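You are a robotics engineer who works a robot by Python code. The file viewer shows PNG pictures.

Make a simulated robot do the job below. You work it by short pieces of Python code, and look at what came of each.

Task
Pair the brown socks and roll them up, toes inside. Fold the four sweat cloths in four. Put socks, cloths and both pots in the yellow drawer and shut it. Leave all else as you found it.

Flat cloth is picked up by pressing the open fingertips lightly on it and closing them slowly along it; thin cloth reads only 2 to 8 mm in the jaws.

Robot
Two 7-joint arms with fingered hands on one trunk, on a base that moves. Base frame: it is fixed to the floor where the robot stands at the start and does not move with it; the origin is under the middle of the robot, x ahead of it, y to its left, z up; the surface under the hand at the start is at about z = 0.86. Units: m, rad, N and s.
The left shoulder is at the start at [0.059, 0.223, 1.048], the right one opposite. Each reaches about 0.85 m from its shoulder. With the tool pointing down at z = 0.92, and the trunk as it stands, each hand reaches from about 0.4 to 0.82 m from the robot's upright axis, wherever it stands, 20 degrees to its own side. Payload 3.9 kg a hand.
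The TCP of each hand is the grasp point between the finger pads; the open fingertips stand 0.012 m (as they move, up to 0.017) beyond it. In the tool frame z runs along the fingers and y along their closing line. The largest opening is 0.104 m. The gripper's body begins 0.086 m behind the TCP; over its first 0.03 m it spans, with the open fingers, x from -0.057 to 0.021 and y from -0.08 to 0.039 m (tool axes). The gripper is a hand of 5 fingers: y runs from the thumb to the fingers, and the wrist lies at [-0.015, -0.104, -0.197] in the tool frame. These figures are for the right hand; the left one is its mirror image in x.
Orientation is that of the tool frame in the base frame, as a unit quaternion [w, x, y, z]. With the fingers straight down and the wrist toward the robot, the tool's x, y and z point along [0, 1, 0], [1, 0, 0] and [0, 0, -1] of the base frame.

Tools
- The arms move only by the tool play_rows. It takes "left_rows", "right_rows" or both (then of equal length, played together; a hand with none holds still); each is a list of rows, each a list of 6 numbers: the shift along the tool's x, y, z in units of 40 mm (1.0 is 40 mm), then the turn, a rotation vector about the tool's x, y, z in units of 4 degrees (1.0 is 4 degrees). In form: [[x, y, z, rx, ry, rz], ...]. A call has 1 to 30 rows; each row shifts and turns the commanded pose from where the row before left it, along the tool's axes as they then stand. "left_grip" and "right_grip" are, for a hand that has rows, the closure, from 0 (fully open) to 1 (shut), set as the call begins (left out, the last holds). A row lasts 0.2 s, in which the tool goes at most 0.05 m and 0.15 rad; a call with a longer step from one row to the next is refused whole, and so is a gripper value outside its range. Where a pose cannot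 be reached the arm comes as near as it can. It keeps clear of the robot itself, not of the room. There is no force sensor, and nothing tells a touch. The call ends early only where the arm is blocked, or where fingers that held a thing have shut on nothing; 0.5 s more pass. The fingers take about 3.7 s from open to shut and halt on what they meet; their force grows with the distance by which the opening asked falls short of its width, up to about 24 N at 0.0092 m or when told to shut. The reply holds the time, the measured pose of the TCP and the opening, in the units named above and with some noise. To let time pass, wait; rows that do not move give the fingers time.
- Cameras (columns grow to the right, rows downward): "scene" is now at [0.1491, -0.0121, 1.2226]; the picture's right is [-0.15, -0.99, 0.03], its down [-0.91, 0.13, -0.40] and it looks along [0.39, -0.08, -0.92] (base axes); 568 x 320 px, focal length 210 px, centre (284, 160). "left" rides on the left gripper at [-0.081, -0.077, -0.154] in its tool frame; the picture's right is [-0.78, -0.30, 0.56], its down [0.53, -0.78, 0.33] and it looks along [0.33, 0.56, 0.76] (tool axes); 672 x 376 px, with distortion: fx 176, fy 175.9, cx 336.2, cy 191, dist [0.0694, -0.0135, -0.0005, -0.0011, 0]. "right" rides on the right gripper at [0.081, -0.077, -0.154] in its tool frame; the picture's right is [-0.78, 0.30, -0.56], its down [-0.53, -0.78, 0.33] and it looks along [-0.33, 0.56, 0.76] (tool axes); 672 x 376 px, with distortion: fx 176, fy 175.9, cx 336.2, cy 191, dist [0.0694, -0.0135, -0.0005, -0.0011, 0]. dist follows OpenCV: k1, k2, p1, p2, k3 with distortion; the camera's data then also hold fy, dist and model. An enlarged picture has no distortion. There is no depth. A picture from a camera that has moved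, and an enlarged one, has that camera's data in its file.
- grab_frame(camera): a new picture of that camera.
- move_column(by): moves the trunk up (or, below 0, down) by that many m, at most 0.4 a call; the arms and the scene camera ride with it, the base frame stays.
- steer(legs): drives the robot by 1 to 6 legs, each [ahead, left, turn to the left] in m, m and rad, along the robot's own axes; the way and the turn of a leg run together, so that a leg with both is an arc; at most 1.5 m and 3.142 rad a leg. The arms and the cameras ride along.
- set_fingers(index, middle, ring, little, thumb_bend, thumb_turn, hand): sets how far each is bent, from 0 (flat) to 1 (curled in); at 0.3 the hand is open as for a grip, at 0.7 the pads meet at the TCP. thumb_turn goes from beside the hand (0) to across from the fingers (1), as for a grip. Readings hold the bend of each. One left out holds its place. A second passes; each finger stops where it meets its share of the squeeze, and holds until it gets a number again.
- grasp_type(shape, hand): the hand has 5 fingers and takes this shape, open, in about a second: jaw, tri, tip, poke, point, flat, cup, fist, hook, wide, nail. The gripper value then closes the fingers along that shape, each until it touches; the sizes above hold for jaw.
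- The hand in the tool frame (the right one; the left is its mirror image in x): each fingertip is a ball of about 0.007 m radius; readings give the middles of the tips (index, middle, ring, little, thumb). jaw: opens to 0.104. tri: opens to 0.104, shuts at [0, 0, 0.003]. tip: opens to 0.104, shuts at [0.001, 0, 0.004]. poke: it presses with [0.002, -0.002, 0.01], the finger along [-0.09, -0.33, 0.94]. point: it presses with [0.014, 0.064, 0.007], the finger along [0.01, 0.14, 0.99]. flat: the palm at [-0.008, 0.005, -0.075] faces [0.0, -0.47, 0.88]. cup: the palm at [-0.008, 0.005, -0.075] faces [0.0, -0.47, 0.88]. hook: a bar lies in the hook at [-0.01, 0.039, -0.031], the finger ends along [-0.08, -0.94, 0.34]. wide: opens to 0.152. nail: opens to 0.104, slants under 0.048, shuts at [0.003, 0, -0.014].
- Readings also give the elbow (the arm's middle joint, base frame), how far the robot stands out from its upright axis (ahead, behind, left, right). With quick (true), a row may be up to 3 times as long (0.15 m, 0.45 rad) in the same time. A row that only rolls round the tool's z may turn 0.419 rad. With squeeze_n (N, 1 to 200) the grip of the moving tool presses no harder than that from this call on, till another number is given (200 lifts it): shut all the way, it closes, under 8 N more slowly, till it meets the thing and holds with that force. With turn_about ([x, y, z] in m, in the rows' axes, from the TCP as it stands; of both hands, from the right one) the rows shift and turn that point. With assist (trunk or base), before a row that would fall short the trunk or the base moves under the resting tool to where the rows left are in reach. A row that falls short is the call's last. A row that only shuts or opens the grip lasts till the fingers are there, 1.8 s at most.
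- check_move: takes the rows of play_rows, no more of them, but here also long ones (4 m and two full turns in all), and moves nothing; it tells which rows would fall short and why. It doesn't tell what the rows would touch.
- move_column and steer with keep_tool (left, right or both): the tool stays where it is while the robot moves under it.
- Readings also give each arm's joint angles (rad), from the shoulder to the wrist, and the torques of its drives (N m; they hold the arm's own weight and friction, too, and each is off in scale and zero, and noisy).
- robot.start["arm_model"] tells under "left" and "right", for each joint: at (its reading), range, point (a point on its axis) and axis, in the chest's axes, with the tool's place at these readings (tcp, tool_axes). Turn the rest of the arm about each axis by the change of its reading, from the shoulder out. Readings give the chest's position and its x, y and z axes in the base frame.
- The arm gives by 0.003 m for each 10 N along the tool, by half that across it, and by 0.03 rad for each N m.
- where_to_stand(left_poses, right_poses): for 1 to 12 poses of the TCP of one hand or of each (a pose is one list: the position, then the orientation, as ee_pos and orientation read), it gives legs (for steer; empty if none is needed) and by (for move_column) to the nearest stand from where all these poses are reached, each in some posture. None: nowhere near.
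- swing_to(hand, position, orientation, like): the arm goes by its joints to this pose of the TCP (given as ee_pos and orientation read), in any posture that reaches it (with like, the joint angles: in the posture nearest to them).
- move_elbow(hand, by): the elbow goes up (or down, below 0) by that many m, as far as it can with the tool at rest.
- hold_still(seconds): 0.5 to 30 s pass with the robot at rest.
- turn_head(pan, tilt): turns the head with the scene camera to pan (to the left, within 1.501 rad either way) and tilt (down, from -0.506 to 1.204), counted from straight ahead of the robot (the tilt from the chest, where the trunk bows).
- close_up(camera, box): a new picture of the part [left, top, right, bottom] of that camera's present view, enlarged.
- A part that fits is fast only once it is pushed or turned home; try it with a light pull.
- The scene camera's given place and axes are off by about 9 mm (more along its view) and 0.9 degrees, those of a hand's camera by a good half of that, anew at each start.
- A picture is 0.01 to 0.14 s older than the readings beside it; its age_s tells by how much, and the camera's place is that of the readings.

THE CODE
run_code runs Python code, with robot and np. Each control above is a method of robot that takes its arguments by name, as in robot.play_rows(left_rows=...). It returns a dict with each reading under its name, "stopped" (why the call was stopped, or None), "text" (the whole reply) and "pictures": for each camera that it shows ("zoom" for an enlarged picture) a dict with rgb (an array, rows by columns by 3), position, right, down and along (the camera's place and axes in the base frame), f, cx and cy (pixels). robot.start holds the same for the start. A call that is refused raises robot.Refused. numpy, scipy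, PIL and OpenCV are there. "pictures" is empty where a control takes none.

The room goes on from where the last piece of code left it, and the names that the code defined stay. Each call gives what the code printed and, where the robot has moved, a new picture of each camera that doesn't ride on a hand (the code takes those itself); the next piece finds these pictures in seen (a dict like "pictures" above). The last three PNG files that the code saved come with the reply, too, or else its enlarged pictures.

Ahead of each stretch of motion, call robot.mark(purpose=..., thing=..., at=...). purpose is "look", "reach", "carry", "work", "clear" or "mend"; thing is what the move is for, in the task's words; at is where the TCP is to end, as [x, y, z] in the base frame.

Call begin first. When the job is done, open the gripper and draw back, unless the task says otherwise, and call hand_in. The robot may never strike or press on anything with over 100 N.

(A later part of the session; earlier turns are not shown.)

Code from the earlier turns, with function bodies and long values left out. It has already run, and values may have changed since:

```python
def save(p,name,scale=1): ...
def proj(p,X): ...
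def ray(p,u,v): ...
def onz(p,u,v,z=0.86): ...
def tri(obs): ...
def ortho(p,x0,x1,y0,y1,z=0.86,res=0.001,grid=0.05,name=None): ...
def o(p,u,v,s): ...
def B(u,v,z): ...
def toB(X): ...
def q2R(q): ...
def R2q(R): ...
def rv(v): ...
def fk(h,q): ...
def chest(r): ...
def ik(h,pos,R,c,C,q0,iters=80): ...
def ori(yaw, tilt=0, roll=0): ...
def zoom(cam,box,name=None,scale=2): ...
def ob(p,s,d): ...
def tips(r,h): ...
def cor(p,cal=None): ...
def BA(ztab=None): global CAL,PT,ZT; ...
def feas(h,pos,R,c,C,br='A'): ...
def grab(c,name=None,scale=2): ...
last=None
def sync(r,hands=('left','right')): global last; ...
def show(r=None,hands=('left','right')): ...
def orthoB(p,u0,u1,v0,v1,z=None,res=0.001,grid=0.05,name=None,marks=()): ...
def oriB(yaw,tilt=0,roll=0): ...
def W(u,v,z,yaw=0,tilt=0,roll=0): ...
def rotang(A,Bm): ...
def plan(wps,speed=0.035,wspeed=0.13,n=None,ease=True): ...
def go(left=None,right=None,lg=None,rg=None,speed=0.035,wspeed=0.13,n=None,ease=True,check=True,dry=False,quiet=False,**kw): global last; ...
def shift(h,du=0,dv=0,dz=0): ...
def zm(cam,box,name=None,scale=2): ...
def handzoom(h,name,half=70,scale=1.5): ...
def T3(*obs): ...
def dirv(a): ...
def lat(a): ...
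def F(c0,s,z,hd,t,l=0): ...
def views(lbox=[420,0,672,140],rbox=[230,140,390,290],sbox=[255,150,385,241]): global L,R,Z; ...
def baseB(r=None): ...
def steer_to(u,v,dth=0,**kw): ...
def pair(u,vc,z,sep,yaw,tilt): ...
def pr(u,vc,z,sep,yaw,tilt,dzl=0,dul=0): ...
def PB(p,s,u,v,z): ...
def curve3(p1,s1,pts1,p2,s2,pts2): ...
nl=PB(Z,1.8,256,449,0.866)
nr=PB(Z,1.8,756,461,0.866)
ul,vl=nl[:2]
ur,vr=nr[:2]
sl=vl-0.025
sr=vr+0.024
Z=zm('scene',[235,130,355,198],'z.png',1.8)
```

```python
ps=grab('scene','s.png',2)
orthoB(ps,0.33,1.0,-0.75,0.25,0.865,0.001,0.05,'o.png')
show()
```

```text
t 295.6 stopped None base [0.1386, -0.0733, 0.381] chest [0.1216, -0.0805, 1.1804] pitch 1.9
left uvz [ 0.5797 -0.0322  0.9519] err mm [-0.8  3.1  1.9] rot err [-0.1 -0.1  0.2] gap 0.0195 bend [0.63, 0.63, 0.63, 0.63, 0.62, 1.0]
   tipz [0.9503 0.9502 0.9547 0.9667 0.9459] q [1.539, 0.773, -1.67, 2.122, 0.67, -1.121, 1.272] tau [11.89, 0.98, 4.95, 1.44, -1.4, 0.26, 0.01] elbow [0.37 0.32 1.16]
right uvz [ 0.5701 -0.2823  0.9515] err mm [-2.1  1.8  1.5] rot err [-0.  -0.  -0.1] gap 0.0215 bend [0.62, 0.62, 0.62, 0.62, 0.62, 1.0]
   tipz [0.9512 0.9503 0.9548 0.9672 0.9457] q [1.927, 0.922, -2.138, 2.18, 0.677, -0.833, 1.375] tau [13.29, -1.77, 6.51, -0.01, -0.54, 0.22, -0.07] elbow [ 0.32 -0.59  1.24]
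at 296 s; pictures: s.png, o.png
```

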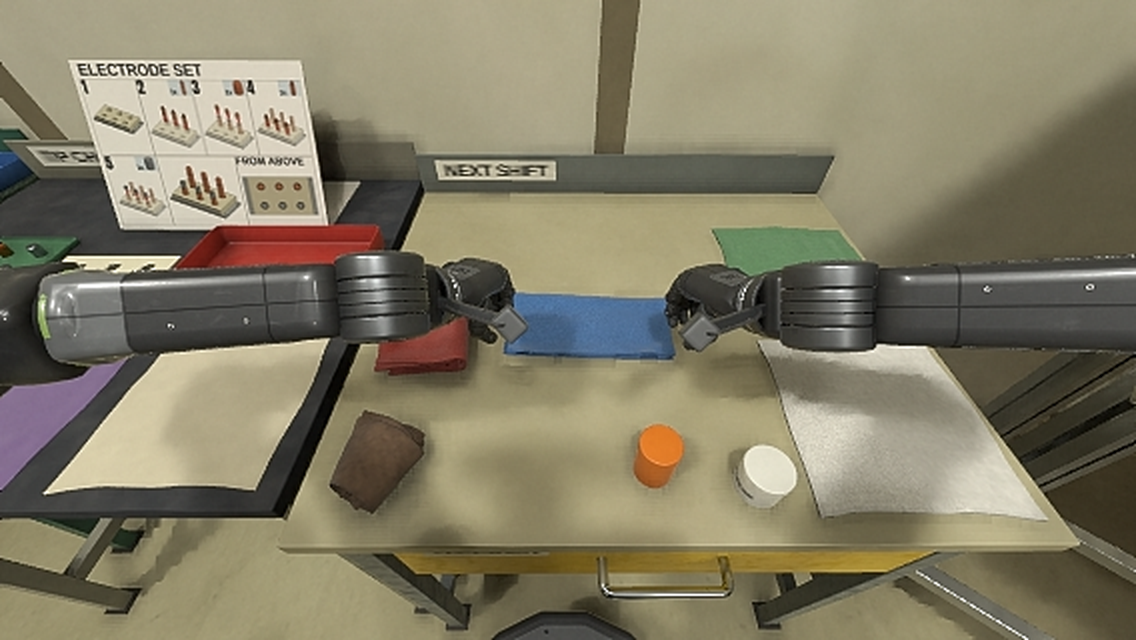

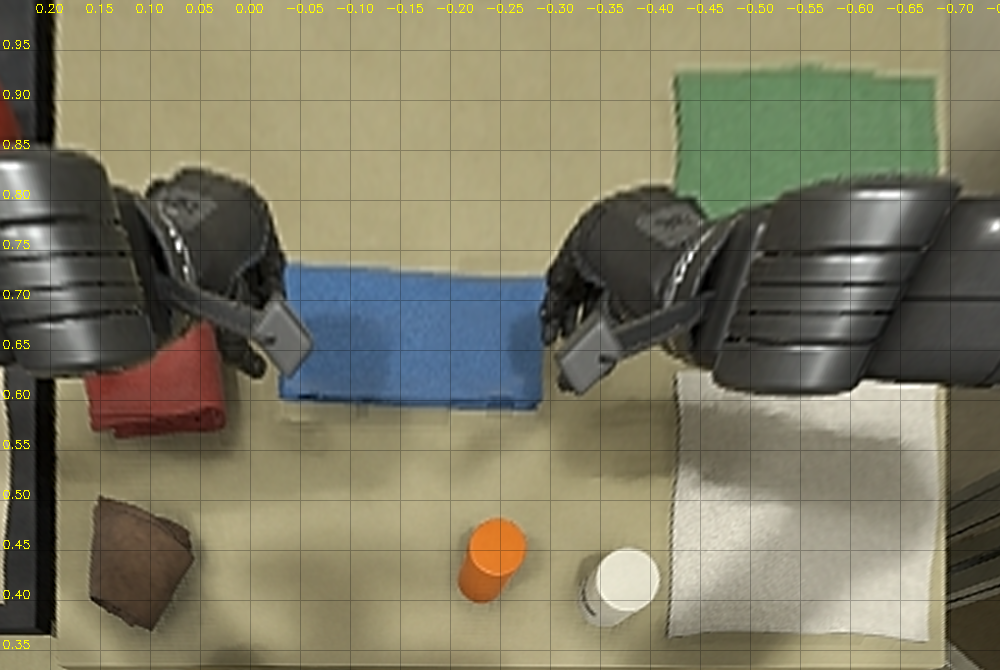

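```python
Z=zm('scene',[235,130,355,198],'z.png',1.7)
orthoB(Z,0.55,0.78,-0.35,0.03,0.867,0.0004,0.02,'o.png')
print(last['text'][-1500:])
```

```text
clock: 295.6
left_ee_pos: [0.5489, 0.1892, 0.9519]
left_orientation: [0.061, 0.679, 0.728, 0.064]
left_finger_gap: 0.0195
left_shape: jaw
left_bend: [0.63, 0.63, 0.63, 0.63, 0.62, 1.0]
left_fingertips: [[-0.0056, 0.0158, 0.0045], [0.011, 0.0161, 0.0046], [0.0276, 0.0163, 0.0], [0.042, 0.0191, -0.0117], [-0.0006, -0.0175, 0.003]]
left_joint angles: [1.539, 0.773, -1.67, 2.122, 0.67, -1.121, 1.272]
left_joint torques: [11.89, 0.98, 4.95, 1.44, -1.4, 0.26, 0.01]
left_elbow: [0.224, 0.432, 1.161]
right_ee_pos: [0.6345, -0.046, 0.9515]
right_orientation: [0.037, 0.419, 0.904, 0.079]
right_finger_gap: 0.0215
right_shape: jaw
right_bend: [0.62, 0.62, 0.62, 0.62, 0.62, 1.0]
right_fingertips: [[0.0062, 0.0173, 0.0034], [-0.0115, 0.0169, 0.0042], [-0.0269, 0.0182, -0.0001], [-0.0424, 0.0198, -0.0124], [-0.0002, -0.0192, 0.0025]]
right_joint angles: [1.927, 0.922, -2.138, 2.18, 0.677, -0.833, 1.375]
right_joint torques: [13.29, -1.77, 6.51, -0.01, -0.54, 0.22, -0.07]
right_elbow: [0.523, -0.429, 1.236]
left joints allow a turn about the tool's z of: [0.698, -1.92]
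right joints allow a turn about the tool's z of: [1.92, -0.524]
trunk travel left (down, up): [-0.294, 0.097]
robot x, y, heading: [0.1386, -0.0733, 0.381]
stands out: [0.53, 0.37, 0.5, 0.55]
chest position: [0.1216, -0.0805, 1.1804]
chest axes: [[0.9274, 0.3724, -0.0363], [-0.3726, 0.928, 0.0002], [0.0337, 0.0133, 0.9993]]
head pan, tilt: [0.0, 0.799]
at 296 s; pictures: z.png, o.png
```

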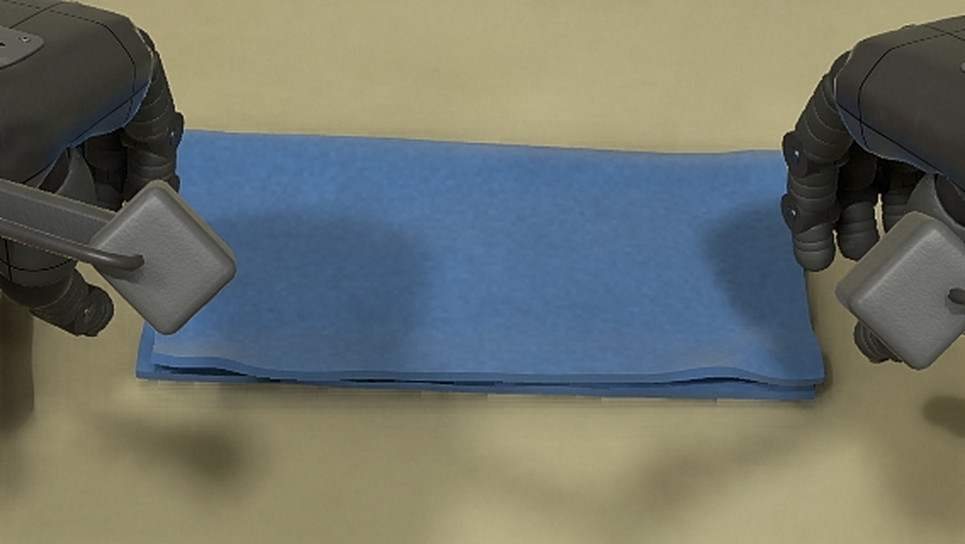

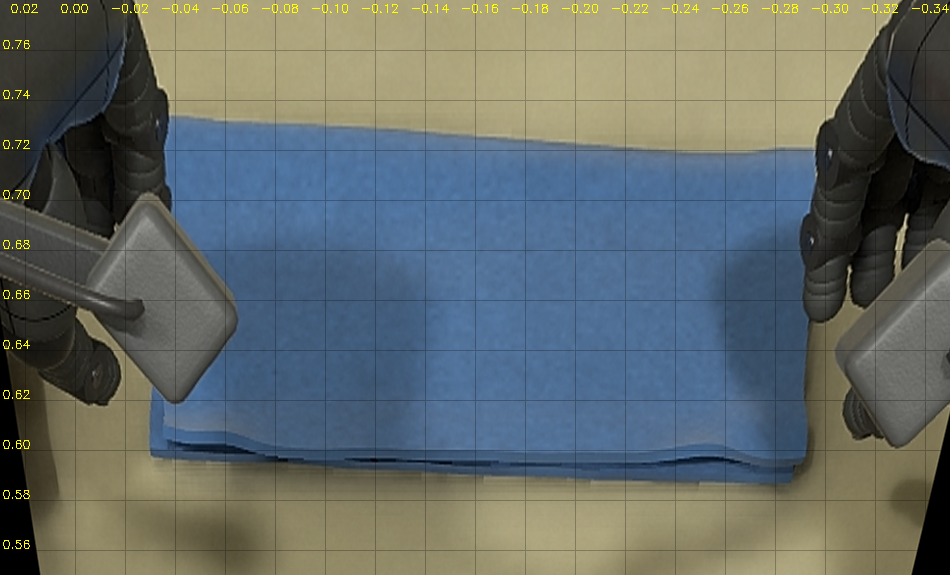

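```python
c,C=chest(last)
for h,w in [('right',W(0.745,-0.48,0.94,10,5)),('right',W(0.755,-0.455,0.872,10,0)),('right',W(0.755,-0.455,0.872,25,0)),('left',W(0.648,-0.274,0.872,-92,0))]:
    q,e,pts=ik(h,w[0],w[1],c,C,np.array(last[h+'_joint angles']),80)
    print(h,e,q.round(2),toB(np.array(pts)).round(2).tolist())
go(left=[W(0.62,-0.15,0.945,-55,5),W(0.648,-0.274,0.90,-92,0),W(0.648,-0.274,0.872,-92,0)],right=[W(0.67,-0.41,0.955,14,8),W(0.74,-0.48,0.945,10,5),W(0.74,-0.48,0.945,10,5)],dry=True)
```

```text
right 0.0002968714213690967 [ 1.9   0.8  -2.29  1.22  1.83 -0.45  0.18] [[0.12, -0.27, 1.18], [0.12, -0.34, 1.18], [0.18, -0.41, 1.2], [0.35, -0.57, 1.24], [0.44, -0.56, 1.21], [0.63, -0.52, 1.13], [0.66, -0.51, 1.09]]
right 0.00016993756417169953 [ 1.72  0.67 -2.24  1.05  1.89 -0.47  0.14] [[0.12, -0.27, 1.18], [0.12, -0.34, 1.18], [0.2, -0.4, 1.19], [0.38, -0.54, 1.2], [0.48, -0.53, 1.16], [0.65, -0.49, 1.07], [0.69, -0.48, 1.03]]
right 0.000235040939016105 [ 1.6   0.69 -2.03  0.91  2.16 -0.6  -0.46] [[0.12, -0.27, 1.18], [0.12, -0.34, 1.18], [0.19, -0.41, 1.18], [0.38, -0.54, 1.17], [0.48, -0.54, 1.14], [0.67, -0.51, 1.07], [0.7, -0.5, 1.03]]
left 1.7400304124020702e-05 [ 1.41 -0.2  -1.59  0.51  2.02 -1.04 -1.07] [[0.12, 0.03, 1.18], [0.12, 0.1, 1.18], [0.22, 0.08, 1.16], [0.43, 0.02, 1.12], [0.52, -0.03, 1.1], [0.67, -0.17, 1.07], [0.67, -0.2, 1.03]]
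CHECK 13 rows: every row is in reach
at 296 s; pictures: scene
```

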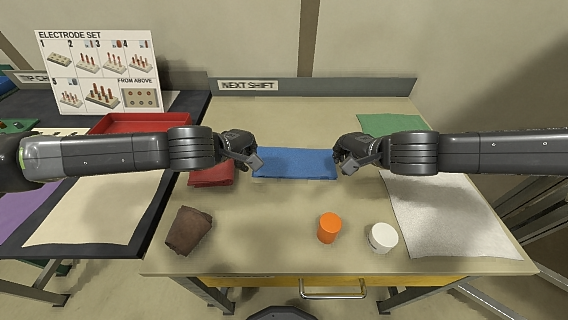

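```python
robot.mark(purpose='reach',thing='blue sweat cloth, right end',at=B(0.648,-0.274,0.872).tolist())
go(left=[W(0.61,-0.14,0.945,-52,6),W(0.648,-0.274,0.893,-92,0)],right=[W(0.67,-0.41,0.955,14,8),W(0.74,-0.48,0.945,8,5)],lg=0.60,rg=0.0)
L=zm('left',[250,130,430,300],'l.png',1.5);Z=zm('scene',[270,125,400,198],'z.png',1.7); R=grab('right','r.png',1.5)
```

```text
t 298.7 stopped None base [0.1386, -0.0733, 0.381] chest [0.1239, -0.082, 1.1789] pitch 2.1
left uvz [ 0.646  -0.2728  0.8967] err mm [-2.   1.2  3.7] rot err [-0.2  0.1  0.4] gap 0.0413 bend [0.54, 0.54, 0.54, 0.55, 0.54, 1.0]
   tipz [0.8926 0.8927 0.8965 0.9086 0.8933] q [1.429, -0.136, -1.492, 0.66, 1.904, -1.07, -0.969] tau [17.4, -0.5, 3.86, 2.58, 0.43, 0.67, 0.04] elbow [0.44 0.04 1.12]
right uvz [ 0.7386 -0.4781  0.9461] err mm [-1.4  1.9  1.1] rot err [-0.2  0.4 -0.2] gap 0.0956 bend [0.31, 0.3, 0.3, 0.31, 0.34, 0.97]
   tipz [0.9483 0.9473 0.9513 0.9695 0.9401] q [1.852, 0.876, -2.129, 1.299, 1.59, -0.548, 0.349] tau [16.44, -2.51, 6.99, -1.17, -0.19, 0.86, 0.04] elbow [ 0.34 -0.59  1.22]
at 300 s; pictures: scene, l.png, z.png, r.png
```

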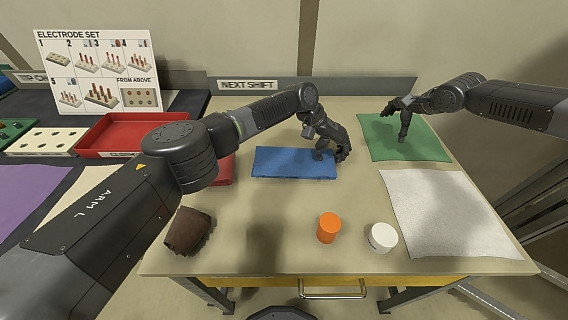

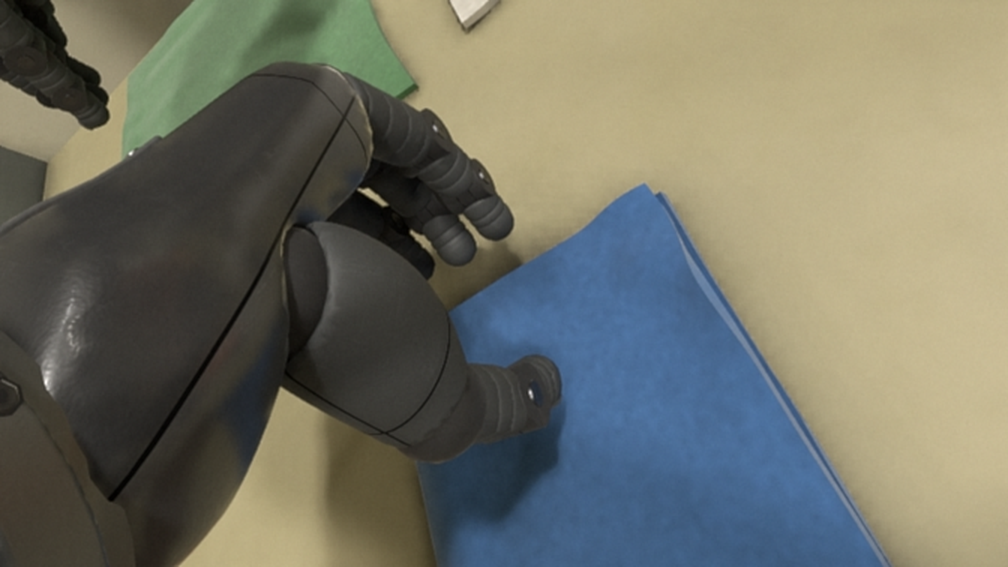

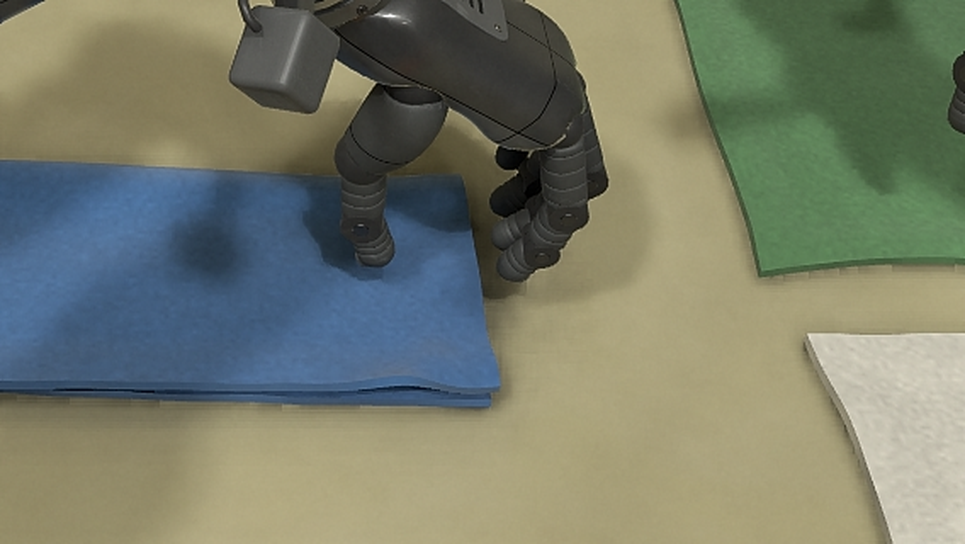

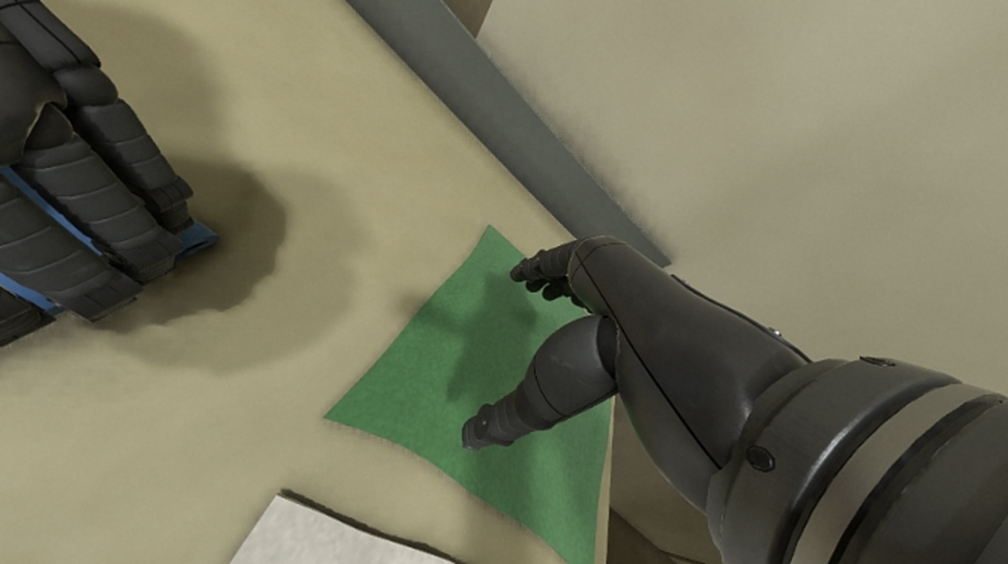

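```python
print(PB(L,1.5,645,185,0.869),PB(L,1.5,660,193,0.865),PB(L,1.5,520,265,0.869),PB(L,1.5,452,312,0.869),PB(Z,1.7,500,387,0.870),PB(Z,1.7,463,176,0.869))
print(toB(tips(last,'left')).round(4))
go(left=W(0.649,-0.2745,0.8705,-92,-1),n=3,ease=False)
robot.mark(purpose='work',thing='blue sweat cloth, second fold',at=B(0.660,-0.07,0.895).tolist())
go(left=W(0.6494,-0.2625,0.8705,-92,-1),lg=1.0,n=7,ease=False,squeeze_n=12)
L=zm('left',[250,130,430,300],'l.png',1.5);Z=zm('scene',[270,125,400,198],'z.png',1.7)
```

```text
[ 0.5935 -0.294   0.869 ] [ 0.5911 -0.2903  0.865 ] [ 0.6481 -0.2959  0.869 ] [ 0.6825 -0.2958  0.869 ] [ 0.5939 -0.2909  0.87  ] [ 0.7166 -0.2959  0.869 ]
[[ 0.6385 -0.301   0.8926]
 [ 0.6558 -0.3005  0.8927]
 [ 0.673  -0.3024  0.8965]
 [ 0.6871 -0.3046  0.9086]
 [ 0.6472 -0.2445  0.8933]]
t 302.9 stopped None base [0.1386, -0.0733, 0.381] chest [0.1235, -0.0822, 1.179] pitch 2.1
left uvz [ 0.6471 -0.2736  0.8752] err mm [-1.9  0.9  4.7] rot err [-0.1  0.4  0.4] gap 0.0417 bend [0.54, 0.54, 0.54, 0.55, 0.53, 1.0]
   tipz [0.8705 0.8708 0.8746 0.8867 0.8723] q [1.398, -0.173, -1.496, 0.59, 1.885, -1.065, -1.007] tau [14.92, -1.86, 3.26, 2.0, 0.5, 0.29, -0.04] elbow [0.43 0.02 1.11]
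t 305.0 stopped None base [0.1386, -0.0733, 0.381] chest [0.1233, -0.0823, 1.1793] pitch 2.0
left uvz [ 0.648  -0.2632  0.8767] err mm [-1.4 -0.7  6.2] rot err [-0.4  0.3  0.4] gap 0.0 bend [0.7, 0.71, 0.72, 0.71, 0.68, 1.0]
   tipz [0.8718 0.8718 0.8774 0.8886 0.8729] q [1.414, -0.131, -1.545, 0.642, 1.937, -1.045, -1.002] tau [14.74, -1.04, 2.94, 1.27, -0.18, 0.1, -0.06] elbow [0.44 0.04 1.12]
at 306 s; pictures: scene, l.png, z.png
```

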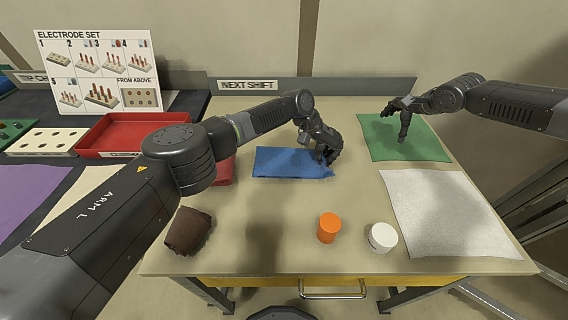

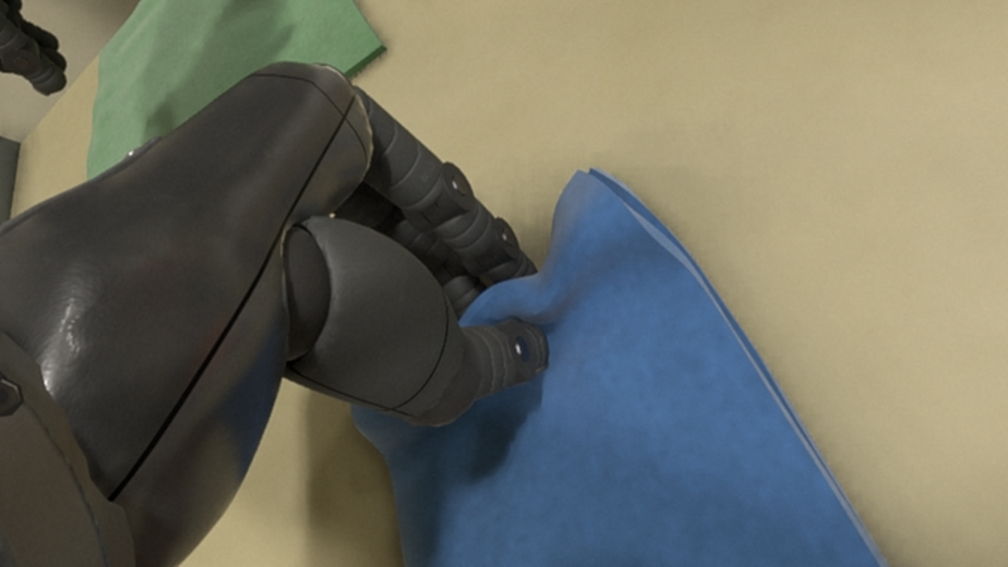

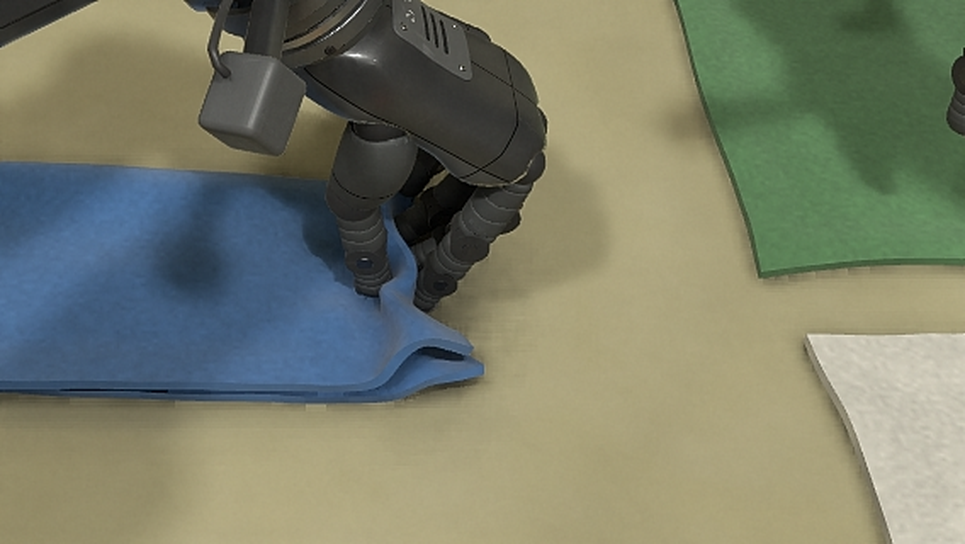

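```python
go(left=[W(0.650,-0.255,0.90,-92,2),W(0.651,-0.228,0.937,-92,6)],speed=0.025)
L=zm('left',[250,130,430,300],'l.png',1.5);Z=zm('scene',[245,115,385,198],'z.png',1.7); R=zm('right',[0,60,260,260],'r.png',1.5)
```

```text
t 310.0 stopped None base [0.1386, -0.0733, 0.381] chest [0.1238, -0.0816, 1.1793] pitch 2.1
left uvz [ 0.649  -0.2255  0.9404] err mm [-2.   2.5  3.4] rot err [-0.2  0.3  0.3] gap 0.0 bend [0.69, 0.71, 0.72, 0.72, 0.68, 1.0]
   tipz [0.9356 0.9358 0.9411 0.9522 0.9348] q [1.452, 0.093, -1.44, 0.929, 1.96, -1.056, -0.939] tau [17.38, -0.04, 4.44, 2.41, 0.62, 0.69, 0.02] elbow [0.45 0.11 1.13]
at 311 s; pictures: scene, l.png, z.png, r.png
```

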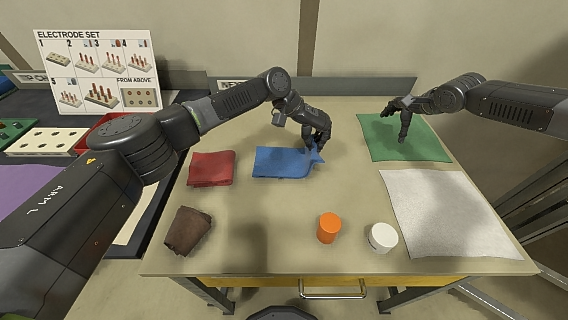

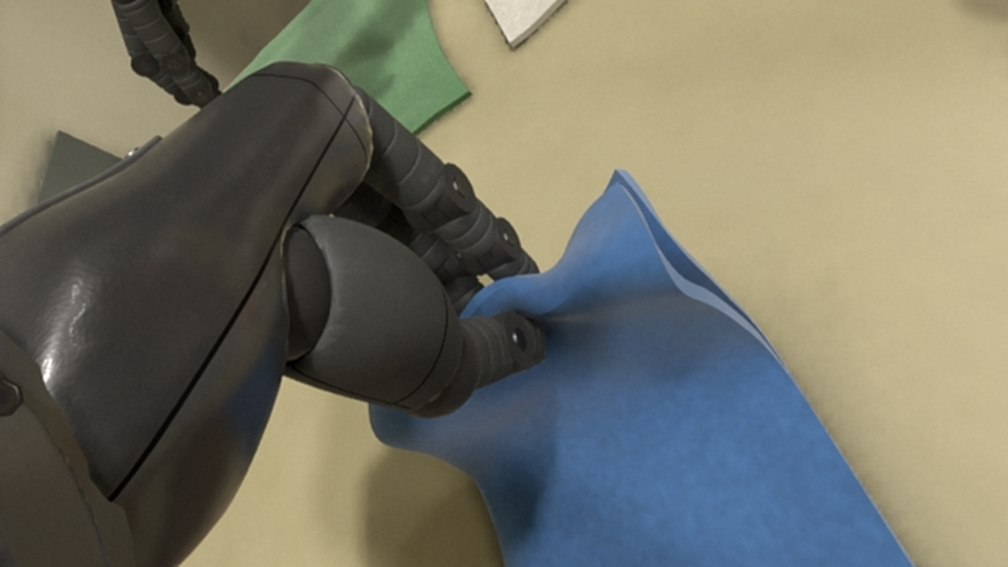

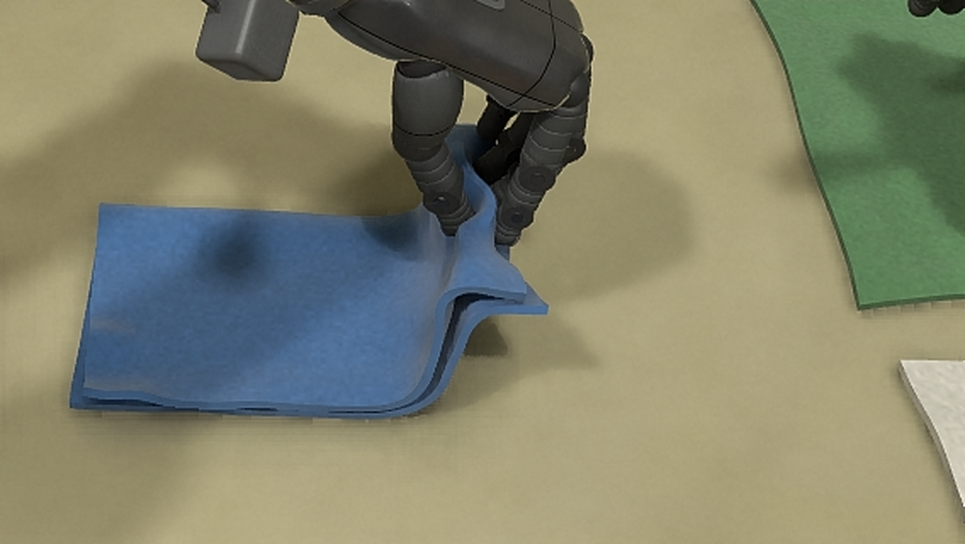

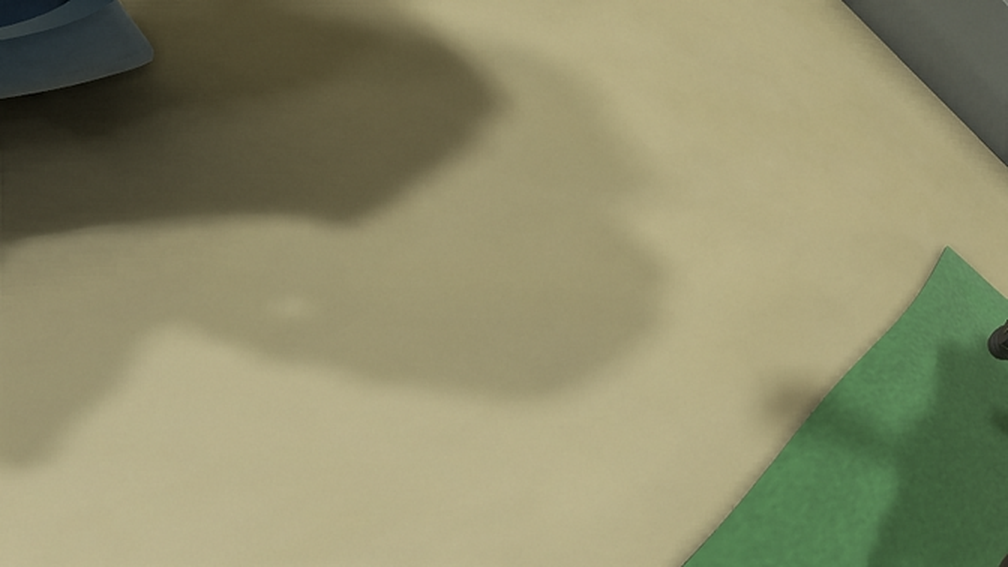

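```python
go(left=[W(0.652,-0.19,0.957,-92,12),W(0.6535,-0.15,0.958,-92,19),W(0.655,-0.112,0.94,-92,26),W(0.656,-0.088,0.912,-92,31)],speed=0.025)
L=zm('left',[250,130,470,330],'l.png',1.5);Z=zm('scene',[225,120,345,198],'z.png',1.7); R=zm('right',[0,60,200,260],'r.png',1.5)
```

```text
t 315.5 stopped None base [0.1386, -0.0733, 0.381] chest [0.1233, -0.0807, 1.179] pitch 2.1
left uvz [ 0.6549 -0.0851  0.9144] err mm [-1.1  2.9  2.4] rot err [-0.1  0.1  0.4] gap 0.0 bend [0.69, 0.71, 0.72, 0.72, 0.67, 1.0]
   tipz [0.9124 0.9122 0.9151 0.925  0.904 ] q [1.154, 0.457, -1.147, 1.004, 2.295, -1.145, -1.452] tau [16.66, 1.7, 4.4, 4.27, 1.08, 0.15, 0.06] elbow [0.4  0.23 1.05]
at 317 s; pictures: scene, l.png, z.png, r.png
```

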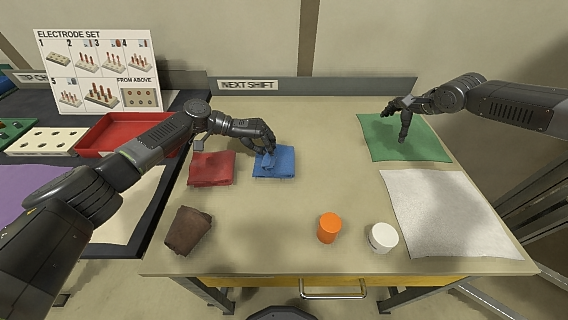

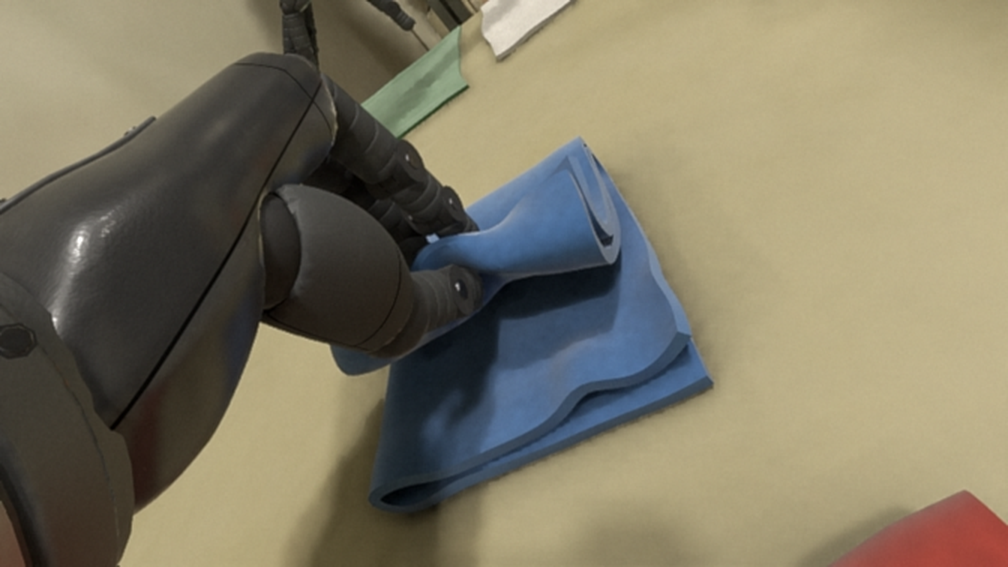

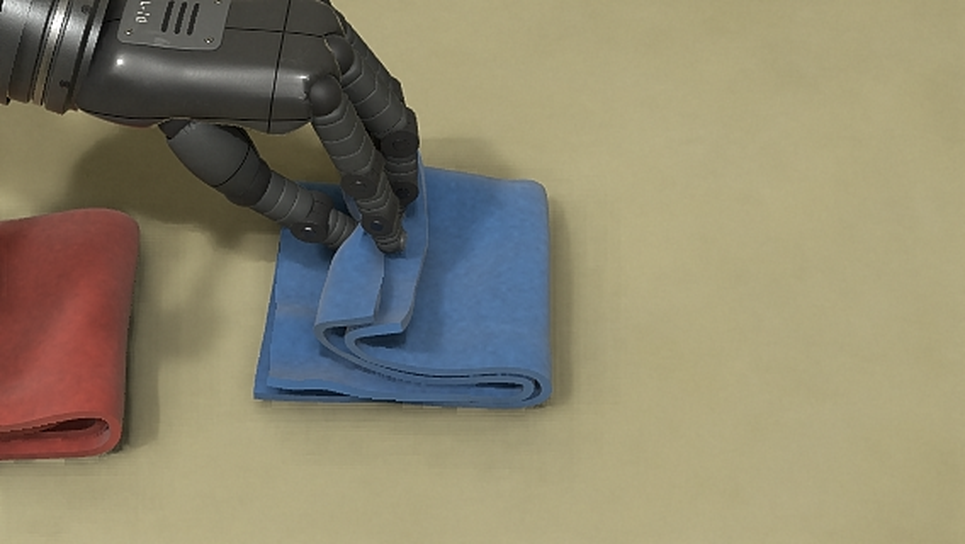

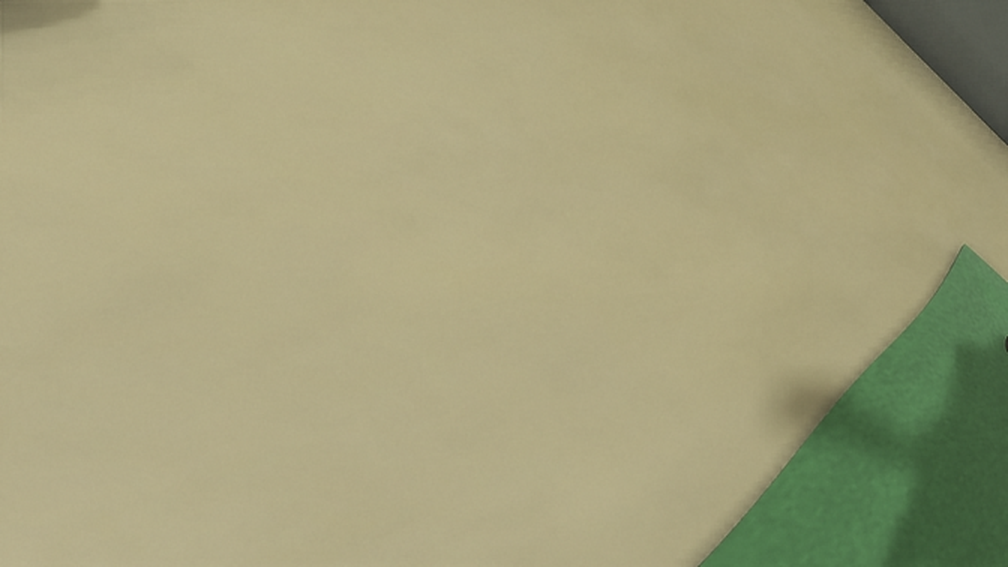

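```python
print('lower corner',PB(Z,1.7,254,399,0.862),'2nd',PB(Z,1.7,268,386,0.868),'fold near',PB(Z,1.7,551,390,0.872),'fold far',PB(Z,1.7,548,195,0.872))
for a,b in [((714,385),(254,399)),((690,337),(268,386)),((610,264),(317,328)),((566,160),(374,322)),((582,140),(403,333))]:
    print(T3((L,1.5,*a),(Z,1.7,*b)))
print(toB(tips(last,'left')).round(4))
```

```text
lower corner [ 0.6    -0.0324  0.862 ] 2nd [ 0.6024 -0.0389  0.868 ] fold near [ 0.5968 -0.1617  0.872 ] fold far [ 0.717  -0.1652  0.872 ]
(array([ 0.6007, -0.0329,  0.8623]), [0.0009, 0.0009])
(array([ 0.5985, -0.0405,  0.8745]), [0.0011, 0.0011])
(array([ 0.6085, -0.0612,  0.8969]), [0.002, 0.002])
(array([ 0.5991, -0.0881,  0.9178]), [0.0023, 0.0023])
(array([ 0.5927, -0.0996,  0.9158]), [0.0006, 0.0006])
[[ 0.6466 -0.0918  0.9124]
 [ 0.6669 -0.0914  0.9122]
 [ 0.6828 -0.0863  0.9151]
 [ 0.6981 -0.0819  0.925 ]
 [ 0.6551 -0.0751  0.904 ]]
at 317 s; pictures: none, as the robot has not moved
```

```python
go(left=W(0.657,-0.074,0.897,-92,30),n=3,ease=False,quiet=True)
go(left=W(0.657,-0.070,0.897,-92,20),lg=0.78,n=4,ease=False)
L=zm('left',[250,130,470,330],'l.png',1.5);Z=zm('scene',[225,120,345,198],'z.png',1.7)
```

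```text
t 321.2 stopped None base [0.1386, -0.0733, 0.381] chest [0.1233, -0.0807, 1.179] pitch 2.1
left uvz [ 0.6569 -0.0676  0.8994] err mm [-0.1  2.4  2.4] rot err [-0.3  0.1  0.3] gap 0.0248 bend [0.61, 0.61, 0.61, 0.61, 0.6, 1.0]
   tipz [0.9017 0.9021 0.9049 0.9177 0.8896] q [1.22, 0.468, -1.23, 1.03, 2.159, -1.145, -1.344] tau [17.46, 0.84, 4.7, 3.12, 0.96, 0.19, 0.05] elbow [0.4  0.23 1.07]
at 322 s; pictures: scene, l.png, z.png
```

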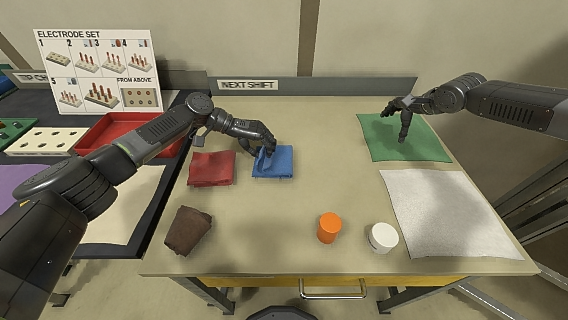

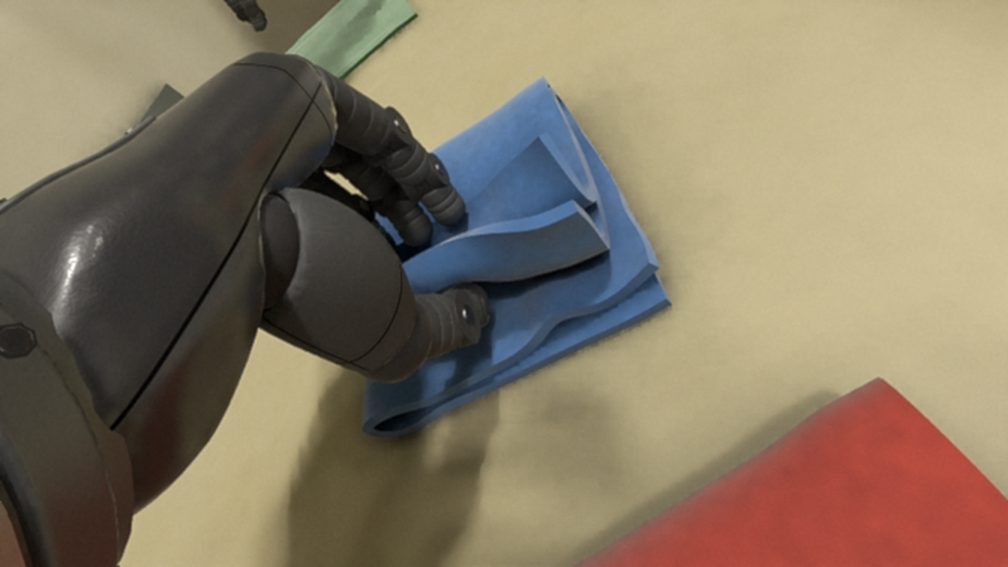

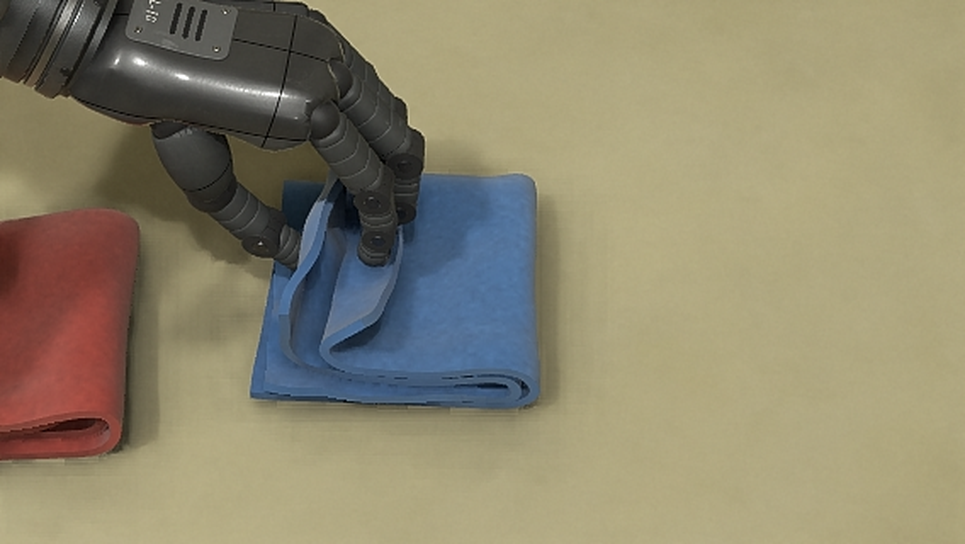

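```python
print(T3((L,1.5,538,137),(Z,1.7,378,318)))
print(T3((L,1.5,572,200),(Z,1.7,281,316)))
print(toB(tips(last,'left')).round(4))
for z in [0.89,0.895,0.90]: print(z,PB(Z,1.7,400,255,z),PB(L,1.5,470,205,z))
Z2=zm('scene',[255,140,295,180],'z.png',1.7); L2=zm('left',[340,160,420,230],'l.png',1.5)
```

```text
(array([ 0.6075, -0.0881,  0.9066]), [0.0004, 0.0004])
(array([ 0.6064, -0.048 ,  0.9097]), [0.0002, 0.0002])
[[ 0.6503 -0.0861  0.9017]
 [ 0.6671 -0.0881  0.9021]
 [ 0.6836 -0.087   0.9049]
 [ 0.6993 -0.085   0.9177]
 [ 0.6573 -0.0496  0.8896]]
0.89 [ 0.66   -0.0953  0.89  ] [ 0.6486 -0.0985  0.89  ]
0.895 [ 0.6553 -0.0956  0.895 ] [ 0.6462 -0.0922  0.895 ]
0.9 [ 0.6506 -0.0959  0.9   ] [ 0.6438 -0.0858  0.9   ]
at 324 s; pictures: z.png, l.png
```

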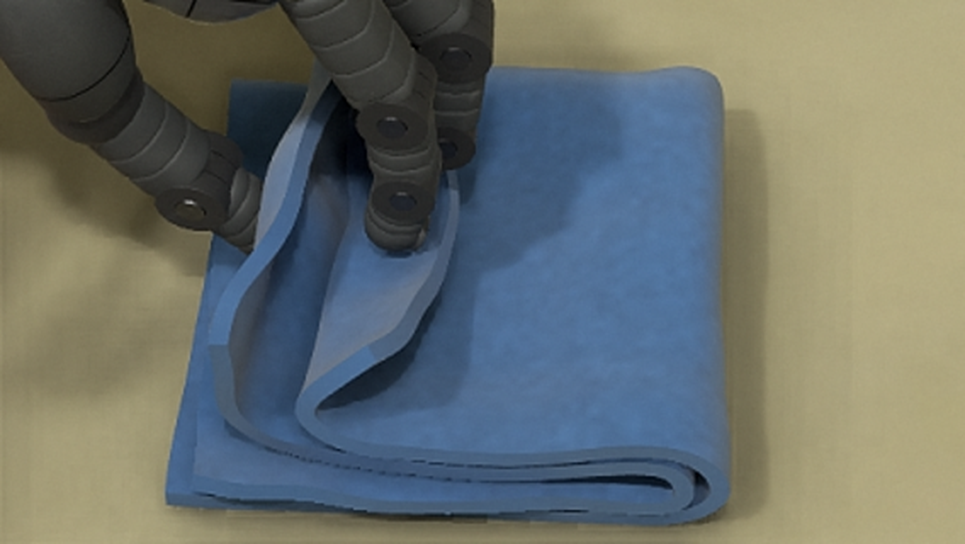

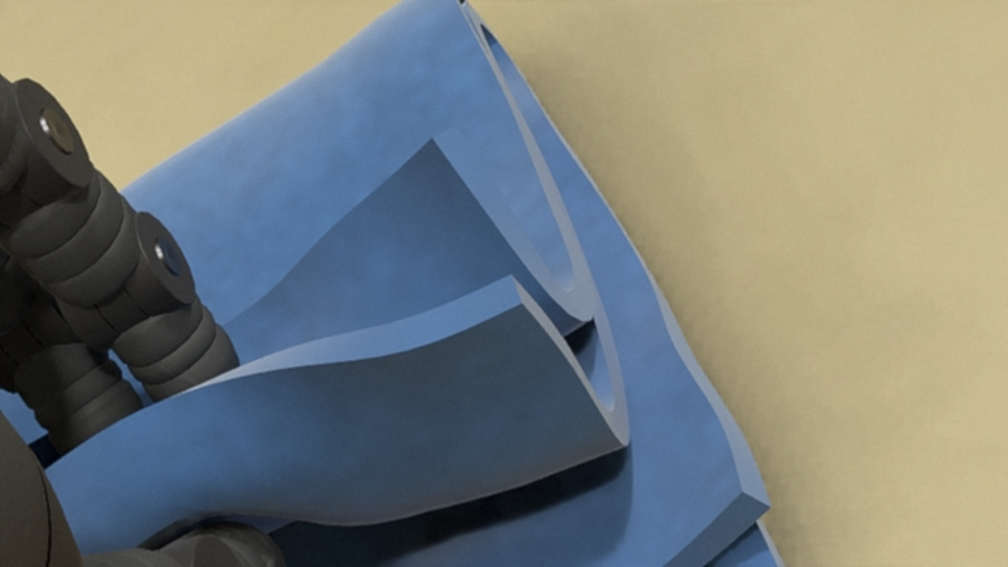

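```python
go(left=W(0.655,-0.076,0.896,-92,8),lg=0.55,n=4,ease=False,quiet=True)
Z2=zm('scene',[250,135,300,185],'z0.png',1.5)
go(left=[W(0.654,-0.062,0.8925,-92,6),W(0.654,-0.022,0.8895,-92,6),W(0.654,-0.008,0.90,-90,8),W(0.65,-0.005,0.94,-80,10)],lg=0.8,speed=0.014)
L=zm('left',[250,100,470,300],'l.png',1.5);Z=zm('scene',[225,120,345,198],'z.png',1.7)
```

```text
STOPPED stopped in row 8 (left hand): the held thing left the tool; the commanded pose is now the measured one
t 330.1 stopped stopped in row 8 (left hand): the held thing left the tool; the commanded pose is now the measured one base [0.1386, -0.0733, 0.381] chest [0.1228, -0.0803, 1.1793] pitch 2.0
left uvz [ 0.6541 -0.0043  0.9062] err mm [  4.1   0.7 -33.8] rot err [ 1.4 -0.9  9.2] gap 0.0194 bend [0.62, 0.62, 0.62, 0.62, 0.62, 1.0]
   tipz [0.9035 0.9055 0.9083 0.9217 0.9009] q [1.326, 0.597, -1.353, 1.157, 2.056, -1.145, -1.194] tau [16.11, 0.89, 5.09, 2.59, 0.88, 0.3, -0.03] elbow [0.39 0.27 1.1 ]
Traceback (most recent call last):
  File "code100", line 3, in <module>
    go(left=[W(0.654,-0.062,0.8925,-92,6),W(0.654,-0.022,0.8895,-92,6),W(0.654,-0.008,0.90,-90,8),W(0.65,-0.005,0.94,-80,10)],lg=0.8,speed=0.014)
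    ~~^^^^^^^^^^^^^^^^^^^^^^^^^^^^^^^^^^^^^^^^^^^^^^^^^^^^^^^^^^^^^^^^^^^^^^^^^^^^^^^^^^^^^^^^^^^^^^^^^^^^^^^^^^^^^^^^^^^^^^^^^^^^^^^^^^^^^^^^^^^
  File "code14", line 52, in go
    print('STOPPED',r['stopped']); show(r,list(rows)); sync(r,list(rows)); raise RuntimeError('stopped')
                                                                           ^^^^^^^^^^^^^^^^^^^^^^^^^^^^^
RuntimeError: stopped
at 330 s; pictures: scene, z0.png
```

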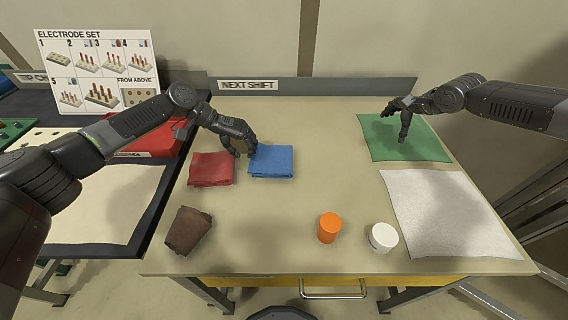

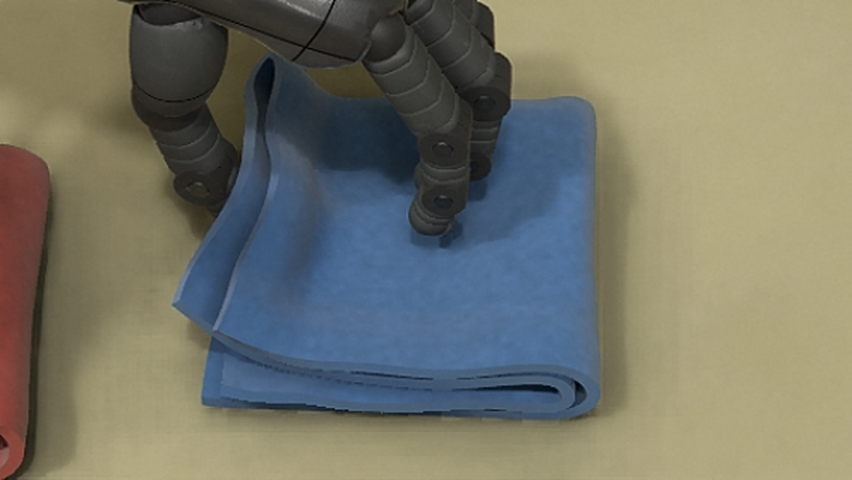

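```python
L=zm('left',[250,100,470,300],'l.png',1.5);Z=zm('scene',[225,120,345,198],'z.png',1.7)
orthoB(Z,0.55,0.78,-0.25,0.10,0.872,0.0004,0.02,'o.png')
```

```text
at 333 s; pictures: l.png, z.png, o.png
```

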